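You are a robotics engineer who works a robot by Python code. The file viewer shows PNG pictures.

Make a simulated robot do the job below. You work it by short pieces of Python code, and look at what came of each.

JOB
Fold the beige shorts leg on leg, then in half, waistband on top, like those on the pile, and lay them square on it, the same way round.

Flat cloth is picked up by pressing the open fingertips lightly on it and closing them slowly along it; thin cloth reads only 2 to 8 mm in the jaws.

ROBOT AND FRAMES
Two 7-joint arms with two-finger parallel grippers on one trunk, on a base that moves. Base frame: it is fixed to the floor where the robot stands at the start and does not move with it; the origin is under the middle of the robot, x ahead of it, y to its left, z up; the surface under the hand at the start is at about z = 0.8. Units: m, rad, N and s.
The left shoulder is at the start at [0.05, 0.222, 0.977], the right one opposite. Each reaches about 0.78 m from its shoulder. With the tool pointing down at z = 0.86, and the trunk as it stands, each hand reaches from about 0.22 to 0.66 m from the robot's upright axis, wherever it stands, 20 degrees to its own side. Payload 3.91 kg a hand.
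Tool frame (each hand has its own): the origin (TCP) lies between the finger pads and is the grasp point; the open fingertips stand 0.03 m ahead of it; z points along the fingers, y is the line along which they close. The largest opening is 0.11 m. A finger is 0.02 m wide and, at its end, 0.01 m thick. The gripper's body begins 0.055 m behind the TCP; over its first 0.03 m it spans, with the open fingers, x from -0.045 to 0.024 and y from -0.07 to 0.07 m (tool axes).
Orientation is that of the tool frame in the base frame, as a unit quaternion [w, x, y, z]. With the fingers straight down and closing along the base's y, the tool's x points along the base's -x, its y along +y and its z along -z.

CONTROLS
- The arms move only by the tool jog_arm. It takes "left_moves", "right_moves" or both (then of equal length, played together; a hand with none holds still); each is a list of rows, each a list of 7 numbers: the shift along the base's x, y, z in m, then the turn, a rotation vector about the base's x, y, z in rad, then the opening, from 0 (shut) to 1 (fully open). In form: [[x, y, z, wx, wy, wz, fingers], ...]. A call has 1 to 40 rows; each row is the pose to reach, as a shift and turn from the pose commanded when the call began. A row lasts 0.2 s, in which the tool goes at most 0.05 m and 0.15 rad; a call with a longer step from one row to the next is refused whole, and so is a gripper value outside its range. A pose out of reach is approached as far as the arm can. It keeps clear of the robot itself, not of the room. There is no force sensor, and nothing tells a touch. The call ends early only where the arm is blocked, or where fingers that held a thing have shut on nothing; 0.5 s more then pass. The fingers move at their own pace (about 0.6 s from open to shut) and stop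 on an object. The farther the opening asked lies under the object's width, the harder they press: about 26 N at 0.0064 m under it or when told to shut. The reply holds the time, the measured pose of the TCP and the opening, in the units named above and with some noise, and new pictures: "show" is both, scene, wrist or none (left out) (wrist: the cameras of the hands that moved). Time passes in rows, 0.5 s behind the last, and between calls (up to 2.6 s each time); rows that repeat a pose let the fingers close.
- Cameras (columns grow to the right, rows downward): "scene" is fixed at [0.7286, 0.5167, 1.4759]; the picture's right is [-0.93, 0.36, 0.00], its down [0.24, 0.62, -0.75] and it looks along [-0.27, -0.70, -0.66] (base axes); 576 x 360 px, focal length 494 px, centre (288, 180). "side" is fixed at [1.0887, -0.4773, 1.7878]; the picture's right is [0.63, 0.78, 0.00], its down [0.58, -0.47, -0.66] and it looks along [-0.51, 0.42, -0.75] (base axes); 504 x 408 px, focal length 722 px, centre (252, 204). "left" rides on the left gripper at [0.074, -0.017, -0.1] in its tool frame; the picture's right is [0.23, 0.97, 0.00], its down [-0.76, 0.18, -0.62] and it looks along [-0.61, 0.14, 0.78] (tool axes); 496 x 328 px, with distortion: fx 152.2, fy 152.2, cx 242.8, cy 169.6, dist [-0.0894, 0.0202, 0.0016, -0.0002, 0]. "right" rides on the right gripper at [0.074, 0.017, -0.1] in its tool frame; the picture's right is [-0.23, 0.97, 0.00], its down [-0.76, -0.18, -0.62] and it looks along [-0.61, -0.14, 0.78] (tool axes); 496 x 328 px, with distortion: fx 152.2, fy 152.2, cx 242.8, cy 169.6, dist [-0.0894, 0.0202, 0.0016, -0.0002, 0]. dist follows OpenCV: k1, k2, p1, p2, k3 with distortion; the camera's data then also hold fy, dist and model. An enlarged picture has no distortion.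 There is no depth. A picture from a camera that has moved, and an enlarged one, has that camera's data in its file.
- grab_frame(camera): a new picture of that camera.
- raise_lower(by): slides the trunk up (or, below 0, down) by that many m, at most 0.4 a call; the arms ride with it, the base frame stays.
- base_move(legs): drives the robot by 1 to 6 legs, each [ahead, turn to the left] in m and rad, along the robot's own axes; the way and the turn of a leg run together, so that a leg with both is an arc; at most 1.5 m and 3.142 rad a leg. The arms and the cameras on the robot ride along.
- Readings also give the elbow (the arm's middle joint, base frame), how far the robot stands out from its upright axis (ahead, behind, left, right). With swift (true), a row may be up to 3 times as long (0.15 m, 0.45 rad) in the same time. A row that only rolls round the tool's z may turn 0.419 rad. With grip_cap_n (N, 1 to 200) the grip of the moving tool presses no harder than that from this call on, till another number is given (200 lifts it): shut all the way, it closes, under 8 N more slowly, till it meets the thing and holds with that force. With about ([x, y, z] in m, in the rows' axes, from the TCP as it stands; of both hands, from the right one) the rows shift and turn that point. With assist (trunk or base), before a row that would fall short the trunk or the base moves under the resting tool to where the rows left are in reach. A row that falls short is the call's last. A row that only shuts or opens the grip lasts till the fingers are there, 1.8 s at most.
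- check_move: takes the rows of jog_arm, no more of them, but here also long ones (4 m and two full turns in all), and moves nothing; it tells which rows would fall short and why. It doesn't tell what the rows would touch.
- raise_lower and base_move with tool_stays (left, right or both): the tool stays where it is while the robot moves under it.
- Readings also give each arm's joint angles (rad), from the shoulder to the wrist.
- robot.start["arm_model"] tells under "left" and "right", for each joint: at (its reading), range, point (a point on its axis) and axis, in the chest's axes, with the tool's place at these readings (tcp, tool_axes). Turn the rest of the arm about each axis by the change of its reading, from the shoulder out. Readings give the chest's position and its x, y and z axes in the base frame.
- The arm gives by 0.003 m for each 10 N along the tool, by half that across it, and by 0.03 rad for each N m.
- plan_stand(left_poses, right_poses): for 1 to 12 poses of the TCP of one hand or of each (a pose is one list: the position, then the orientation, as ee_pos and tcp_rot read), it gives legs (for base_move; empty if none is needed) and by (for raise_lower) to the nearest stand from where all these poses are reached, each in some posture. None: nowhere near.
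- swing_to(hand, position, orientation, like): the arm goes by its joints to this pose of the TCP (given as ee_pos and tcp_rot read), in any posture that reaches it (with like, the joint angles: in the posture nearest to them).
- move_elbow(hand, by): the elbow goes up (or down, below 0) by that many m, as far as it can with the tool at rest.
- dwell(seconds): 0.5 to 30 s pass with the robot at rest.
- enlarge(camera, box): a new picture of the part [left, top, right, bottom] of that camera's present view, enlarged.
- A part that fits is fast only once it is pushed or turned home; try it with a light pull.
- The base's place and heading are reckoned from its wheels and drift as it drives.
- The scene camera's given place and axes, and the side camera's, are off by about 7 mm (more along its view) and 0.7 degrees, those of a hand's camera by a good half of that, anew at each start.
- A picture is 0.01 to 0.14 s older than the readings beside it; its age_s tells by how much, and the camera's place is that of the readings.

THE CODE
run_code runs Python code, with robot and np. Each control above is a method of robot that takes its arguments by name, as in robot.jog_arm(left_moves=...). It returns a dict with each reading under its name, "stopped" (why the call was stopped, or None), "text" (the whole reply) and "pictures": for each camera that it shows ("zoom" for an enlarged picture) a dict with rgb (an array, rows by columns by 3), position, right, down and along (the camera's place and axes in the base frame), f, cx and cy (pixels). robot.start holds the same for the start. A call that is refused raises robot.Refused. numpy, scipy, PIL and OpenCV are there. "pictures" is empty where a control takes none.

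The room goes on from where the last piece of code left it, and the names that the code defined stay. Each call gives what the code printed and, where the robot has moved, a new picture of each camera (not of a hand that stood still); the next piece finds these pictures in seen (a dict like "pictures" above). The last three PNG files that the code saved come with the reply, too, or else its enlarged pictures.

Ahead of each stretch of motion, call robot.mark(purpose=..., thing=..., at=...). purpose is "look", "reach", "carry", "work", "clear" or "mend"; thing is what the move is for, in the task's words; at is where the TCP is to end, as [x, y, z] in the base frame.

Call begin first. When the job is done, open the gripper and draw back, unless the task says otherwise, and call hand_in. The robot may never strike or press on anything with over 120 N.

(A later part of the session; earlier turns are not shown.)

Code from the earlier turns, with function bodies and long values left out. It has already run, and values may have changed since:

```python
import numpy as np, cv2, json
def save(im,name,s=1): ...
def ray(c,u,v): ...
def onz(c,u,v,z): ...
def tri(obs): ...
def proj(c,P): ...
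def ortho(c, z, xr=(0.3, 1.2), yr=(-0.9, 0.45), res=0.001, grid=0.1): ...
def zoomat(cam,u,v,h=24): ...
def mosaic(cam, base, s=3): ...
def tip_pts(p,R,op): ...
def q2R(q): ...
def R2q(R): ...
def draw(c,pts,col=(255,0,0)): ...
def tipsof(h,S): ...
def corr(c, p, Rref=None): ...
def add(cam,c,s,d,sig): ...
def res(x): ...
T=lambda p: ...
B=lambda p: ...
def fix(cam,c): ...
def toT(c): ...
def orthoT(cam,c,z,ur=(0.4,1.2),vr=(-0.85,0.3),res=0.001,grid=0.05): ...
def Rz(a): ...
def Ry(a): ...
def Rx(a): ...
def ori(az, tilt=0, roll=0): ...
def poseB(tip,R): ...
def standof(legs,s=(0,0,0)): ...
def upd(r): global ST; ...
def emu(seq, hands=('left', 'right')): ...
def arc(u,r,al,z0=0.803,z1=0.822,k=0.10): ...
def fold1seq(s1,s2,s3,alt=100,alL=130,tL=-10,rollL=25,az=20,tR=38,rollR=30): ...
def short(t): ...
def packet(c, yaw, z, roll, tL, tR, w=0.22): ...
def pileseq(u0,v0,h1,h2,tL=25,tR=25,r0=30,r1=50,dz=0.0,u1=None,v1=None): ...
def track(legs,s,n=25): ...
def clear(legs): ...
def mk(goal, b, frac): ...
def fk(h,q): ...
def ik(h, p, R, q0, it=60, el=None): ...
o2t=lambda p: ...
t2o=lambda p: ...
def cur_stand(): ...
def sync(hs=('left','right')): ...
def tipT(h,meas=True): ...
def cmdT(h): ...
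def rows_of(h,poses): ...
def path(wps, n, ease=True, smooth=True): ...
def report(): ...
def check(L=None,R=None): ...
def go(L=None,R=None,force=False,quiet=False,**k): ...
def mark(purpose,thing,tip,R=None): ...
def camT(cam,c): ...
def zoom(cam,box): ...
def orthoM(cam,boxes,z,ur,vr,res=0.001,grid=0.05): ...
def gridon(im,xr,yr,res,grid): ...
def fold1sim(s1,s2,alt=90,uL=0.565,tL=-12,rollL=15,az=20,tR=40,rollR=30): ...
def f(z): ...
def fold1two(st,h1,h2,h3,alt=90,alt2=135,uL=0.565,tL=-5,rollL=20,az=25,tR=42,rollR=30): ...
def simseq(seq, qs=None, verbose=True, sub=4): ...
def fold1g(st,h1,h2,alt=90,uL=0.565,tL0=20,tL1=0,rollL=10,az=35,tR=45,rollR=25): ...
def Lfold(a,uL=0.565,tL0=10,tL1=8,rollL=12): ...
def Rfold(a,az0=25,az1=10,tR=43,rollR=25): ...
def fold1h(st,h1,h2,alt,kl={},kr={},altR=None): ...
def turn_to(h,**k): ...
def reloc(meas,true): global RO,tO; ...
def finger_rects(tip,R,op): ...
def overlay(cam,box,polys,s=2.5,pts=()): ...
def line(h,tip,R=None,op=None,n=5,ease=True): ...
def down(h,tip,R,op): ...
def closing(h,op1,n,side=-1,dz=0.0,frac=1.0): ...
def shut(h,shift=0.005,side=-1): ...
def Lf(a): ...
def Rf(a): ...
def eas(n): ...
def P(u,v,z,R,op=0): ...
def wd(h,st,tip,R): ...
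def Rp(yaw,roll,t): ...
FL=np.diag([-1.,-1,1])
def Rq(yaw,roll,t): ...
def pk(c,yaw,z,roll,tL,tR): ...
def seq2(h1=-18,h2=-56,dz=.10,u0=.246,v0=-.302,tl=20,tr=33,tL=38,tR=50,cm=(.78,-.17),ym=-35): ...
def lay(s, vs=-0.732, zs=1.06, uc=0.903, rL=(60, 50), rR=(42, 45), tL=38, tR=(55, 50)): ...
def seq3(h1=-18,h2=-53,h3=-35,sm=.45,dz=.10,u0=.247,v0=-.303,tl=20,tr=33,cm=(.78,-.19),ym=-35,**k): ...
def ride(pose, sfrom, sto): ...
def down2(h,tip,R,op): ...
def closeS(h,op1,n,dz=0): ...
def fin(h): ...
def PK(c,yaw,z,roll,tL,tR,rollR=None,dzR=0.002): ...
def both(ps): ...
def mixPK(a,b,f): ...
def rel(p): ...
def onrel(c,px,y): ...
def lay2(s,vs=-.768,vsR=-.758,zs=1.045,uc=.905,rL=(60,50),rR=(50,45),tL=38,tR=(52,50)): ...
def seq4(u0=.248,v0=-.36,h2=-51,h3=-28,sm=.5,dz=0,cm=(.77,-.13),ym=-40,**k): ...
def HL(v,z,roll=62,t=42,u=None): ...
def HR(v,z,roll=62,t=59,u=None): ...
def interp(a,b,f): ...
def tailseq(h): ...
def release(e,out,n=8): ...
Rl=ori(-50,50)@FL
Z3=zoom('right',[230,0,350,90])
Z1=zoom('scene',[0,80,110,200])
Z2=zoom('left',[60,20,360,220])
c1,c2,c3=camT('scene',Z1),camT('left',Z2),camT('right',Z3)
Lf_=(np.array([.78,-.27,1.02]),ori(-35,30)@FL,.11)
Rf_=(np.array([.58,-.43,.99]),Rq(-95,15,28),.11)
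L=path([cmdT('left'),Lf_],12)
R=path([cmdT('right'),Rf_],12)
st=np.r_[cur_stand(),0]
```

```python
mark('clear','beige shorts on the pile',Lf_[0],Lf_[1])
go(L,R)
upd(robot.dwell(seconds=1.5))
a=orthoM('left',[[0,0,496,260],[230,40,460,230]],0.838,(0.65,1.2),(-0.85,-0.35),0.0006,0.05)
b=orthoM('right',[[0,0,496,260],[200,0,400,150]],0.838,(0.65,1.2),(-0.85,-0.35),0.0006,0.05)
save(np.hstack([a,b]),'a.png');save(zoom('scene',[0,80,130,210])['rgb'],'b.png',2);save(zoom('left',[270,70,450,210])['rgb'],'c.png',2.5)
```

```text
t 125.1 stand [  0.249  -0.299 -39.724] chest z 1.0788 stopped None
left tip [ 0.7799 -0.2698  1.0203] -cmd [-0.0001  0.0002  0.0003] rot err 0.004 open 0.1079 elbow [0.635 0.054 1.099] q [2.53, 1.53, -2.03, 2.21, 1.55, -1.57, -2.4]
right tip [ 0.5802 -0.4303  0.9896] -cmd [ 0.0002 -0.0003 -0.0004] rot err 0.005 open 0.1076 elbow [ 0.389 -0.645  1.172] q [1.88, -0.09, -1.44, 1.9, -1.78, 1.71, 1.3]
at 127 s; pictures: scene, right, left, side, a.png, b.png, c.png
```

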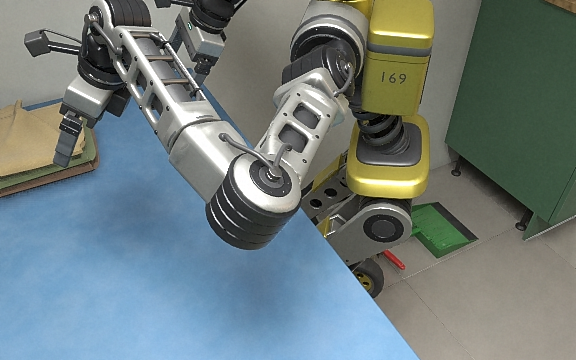

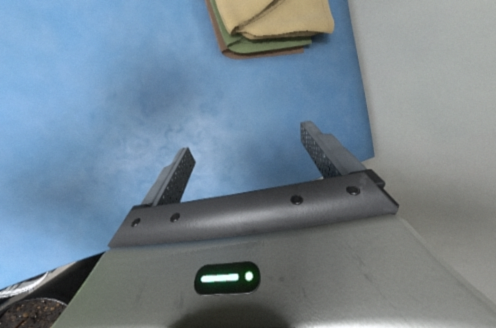

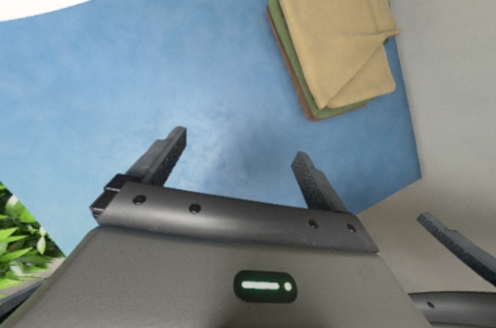

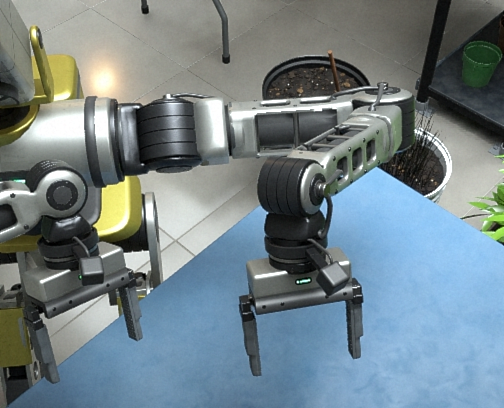

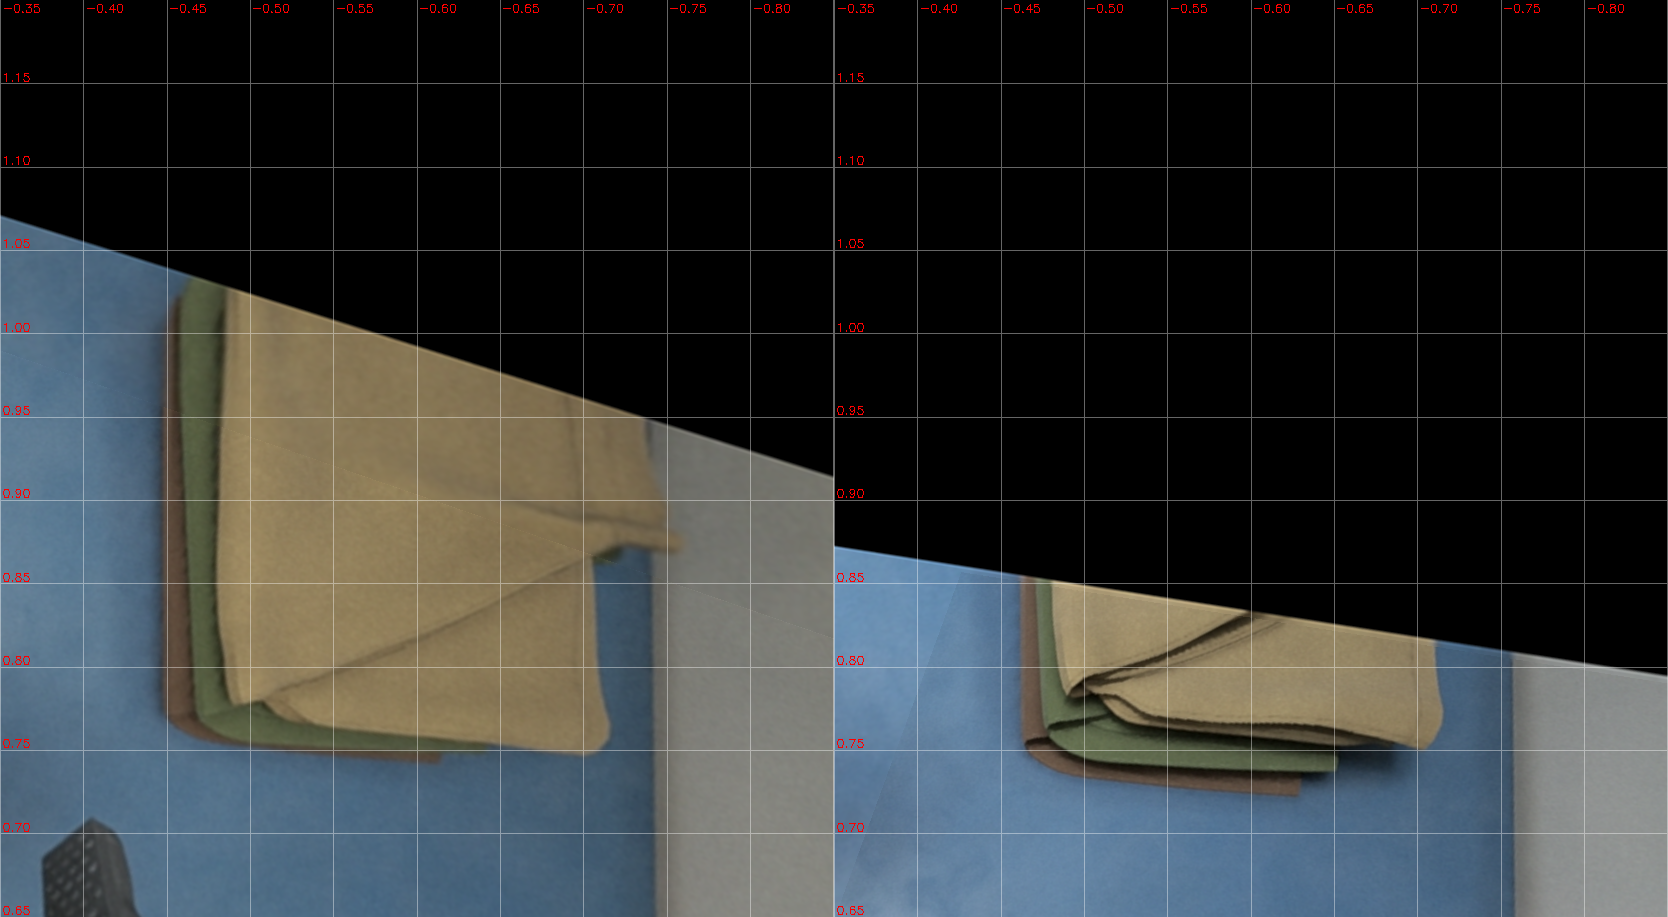

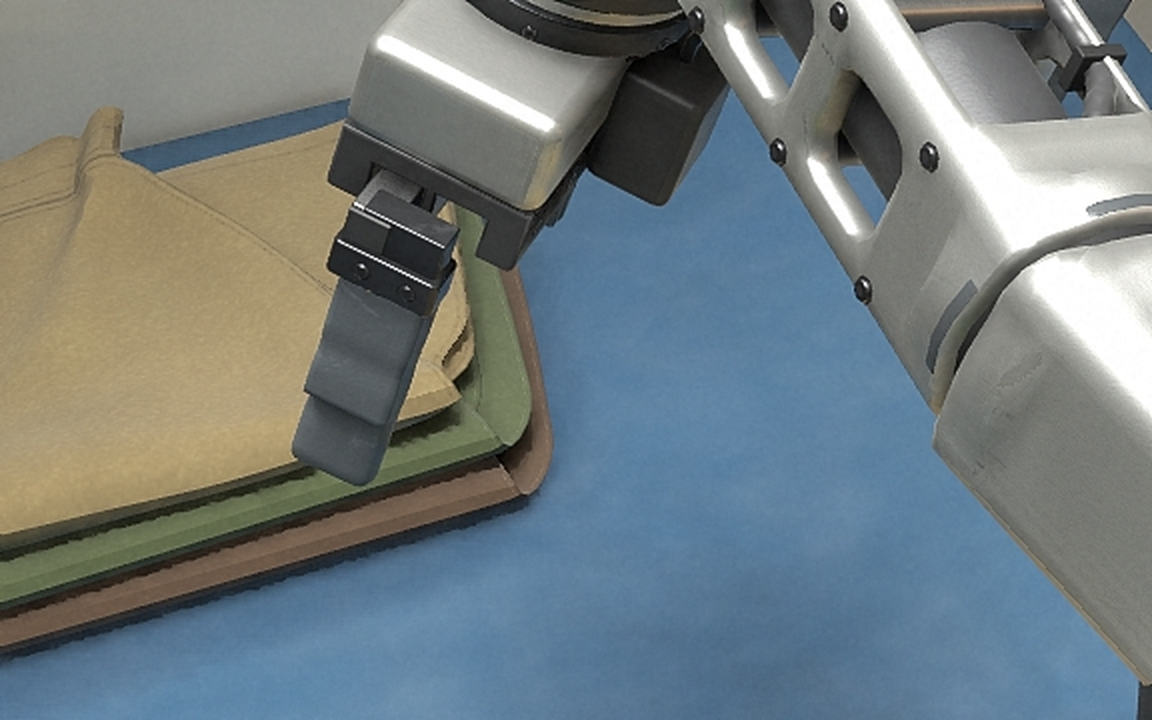

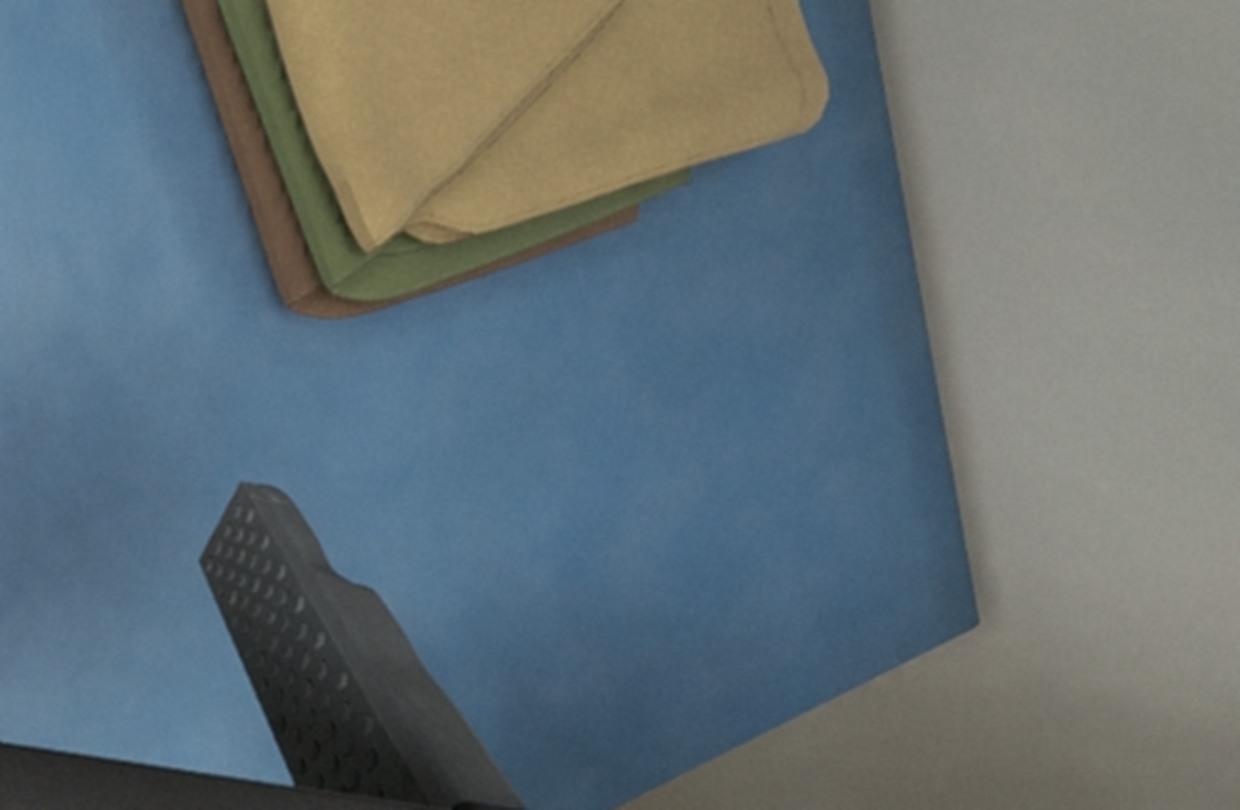

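Request:
hand_in()

```text
Handed in.
```

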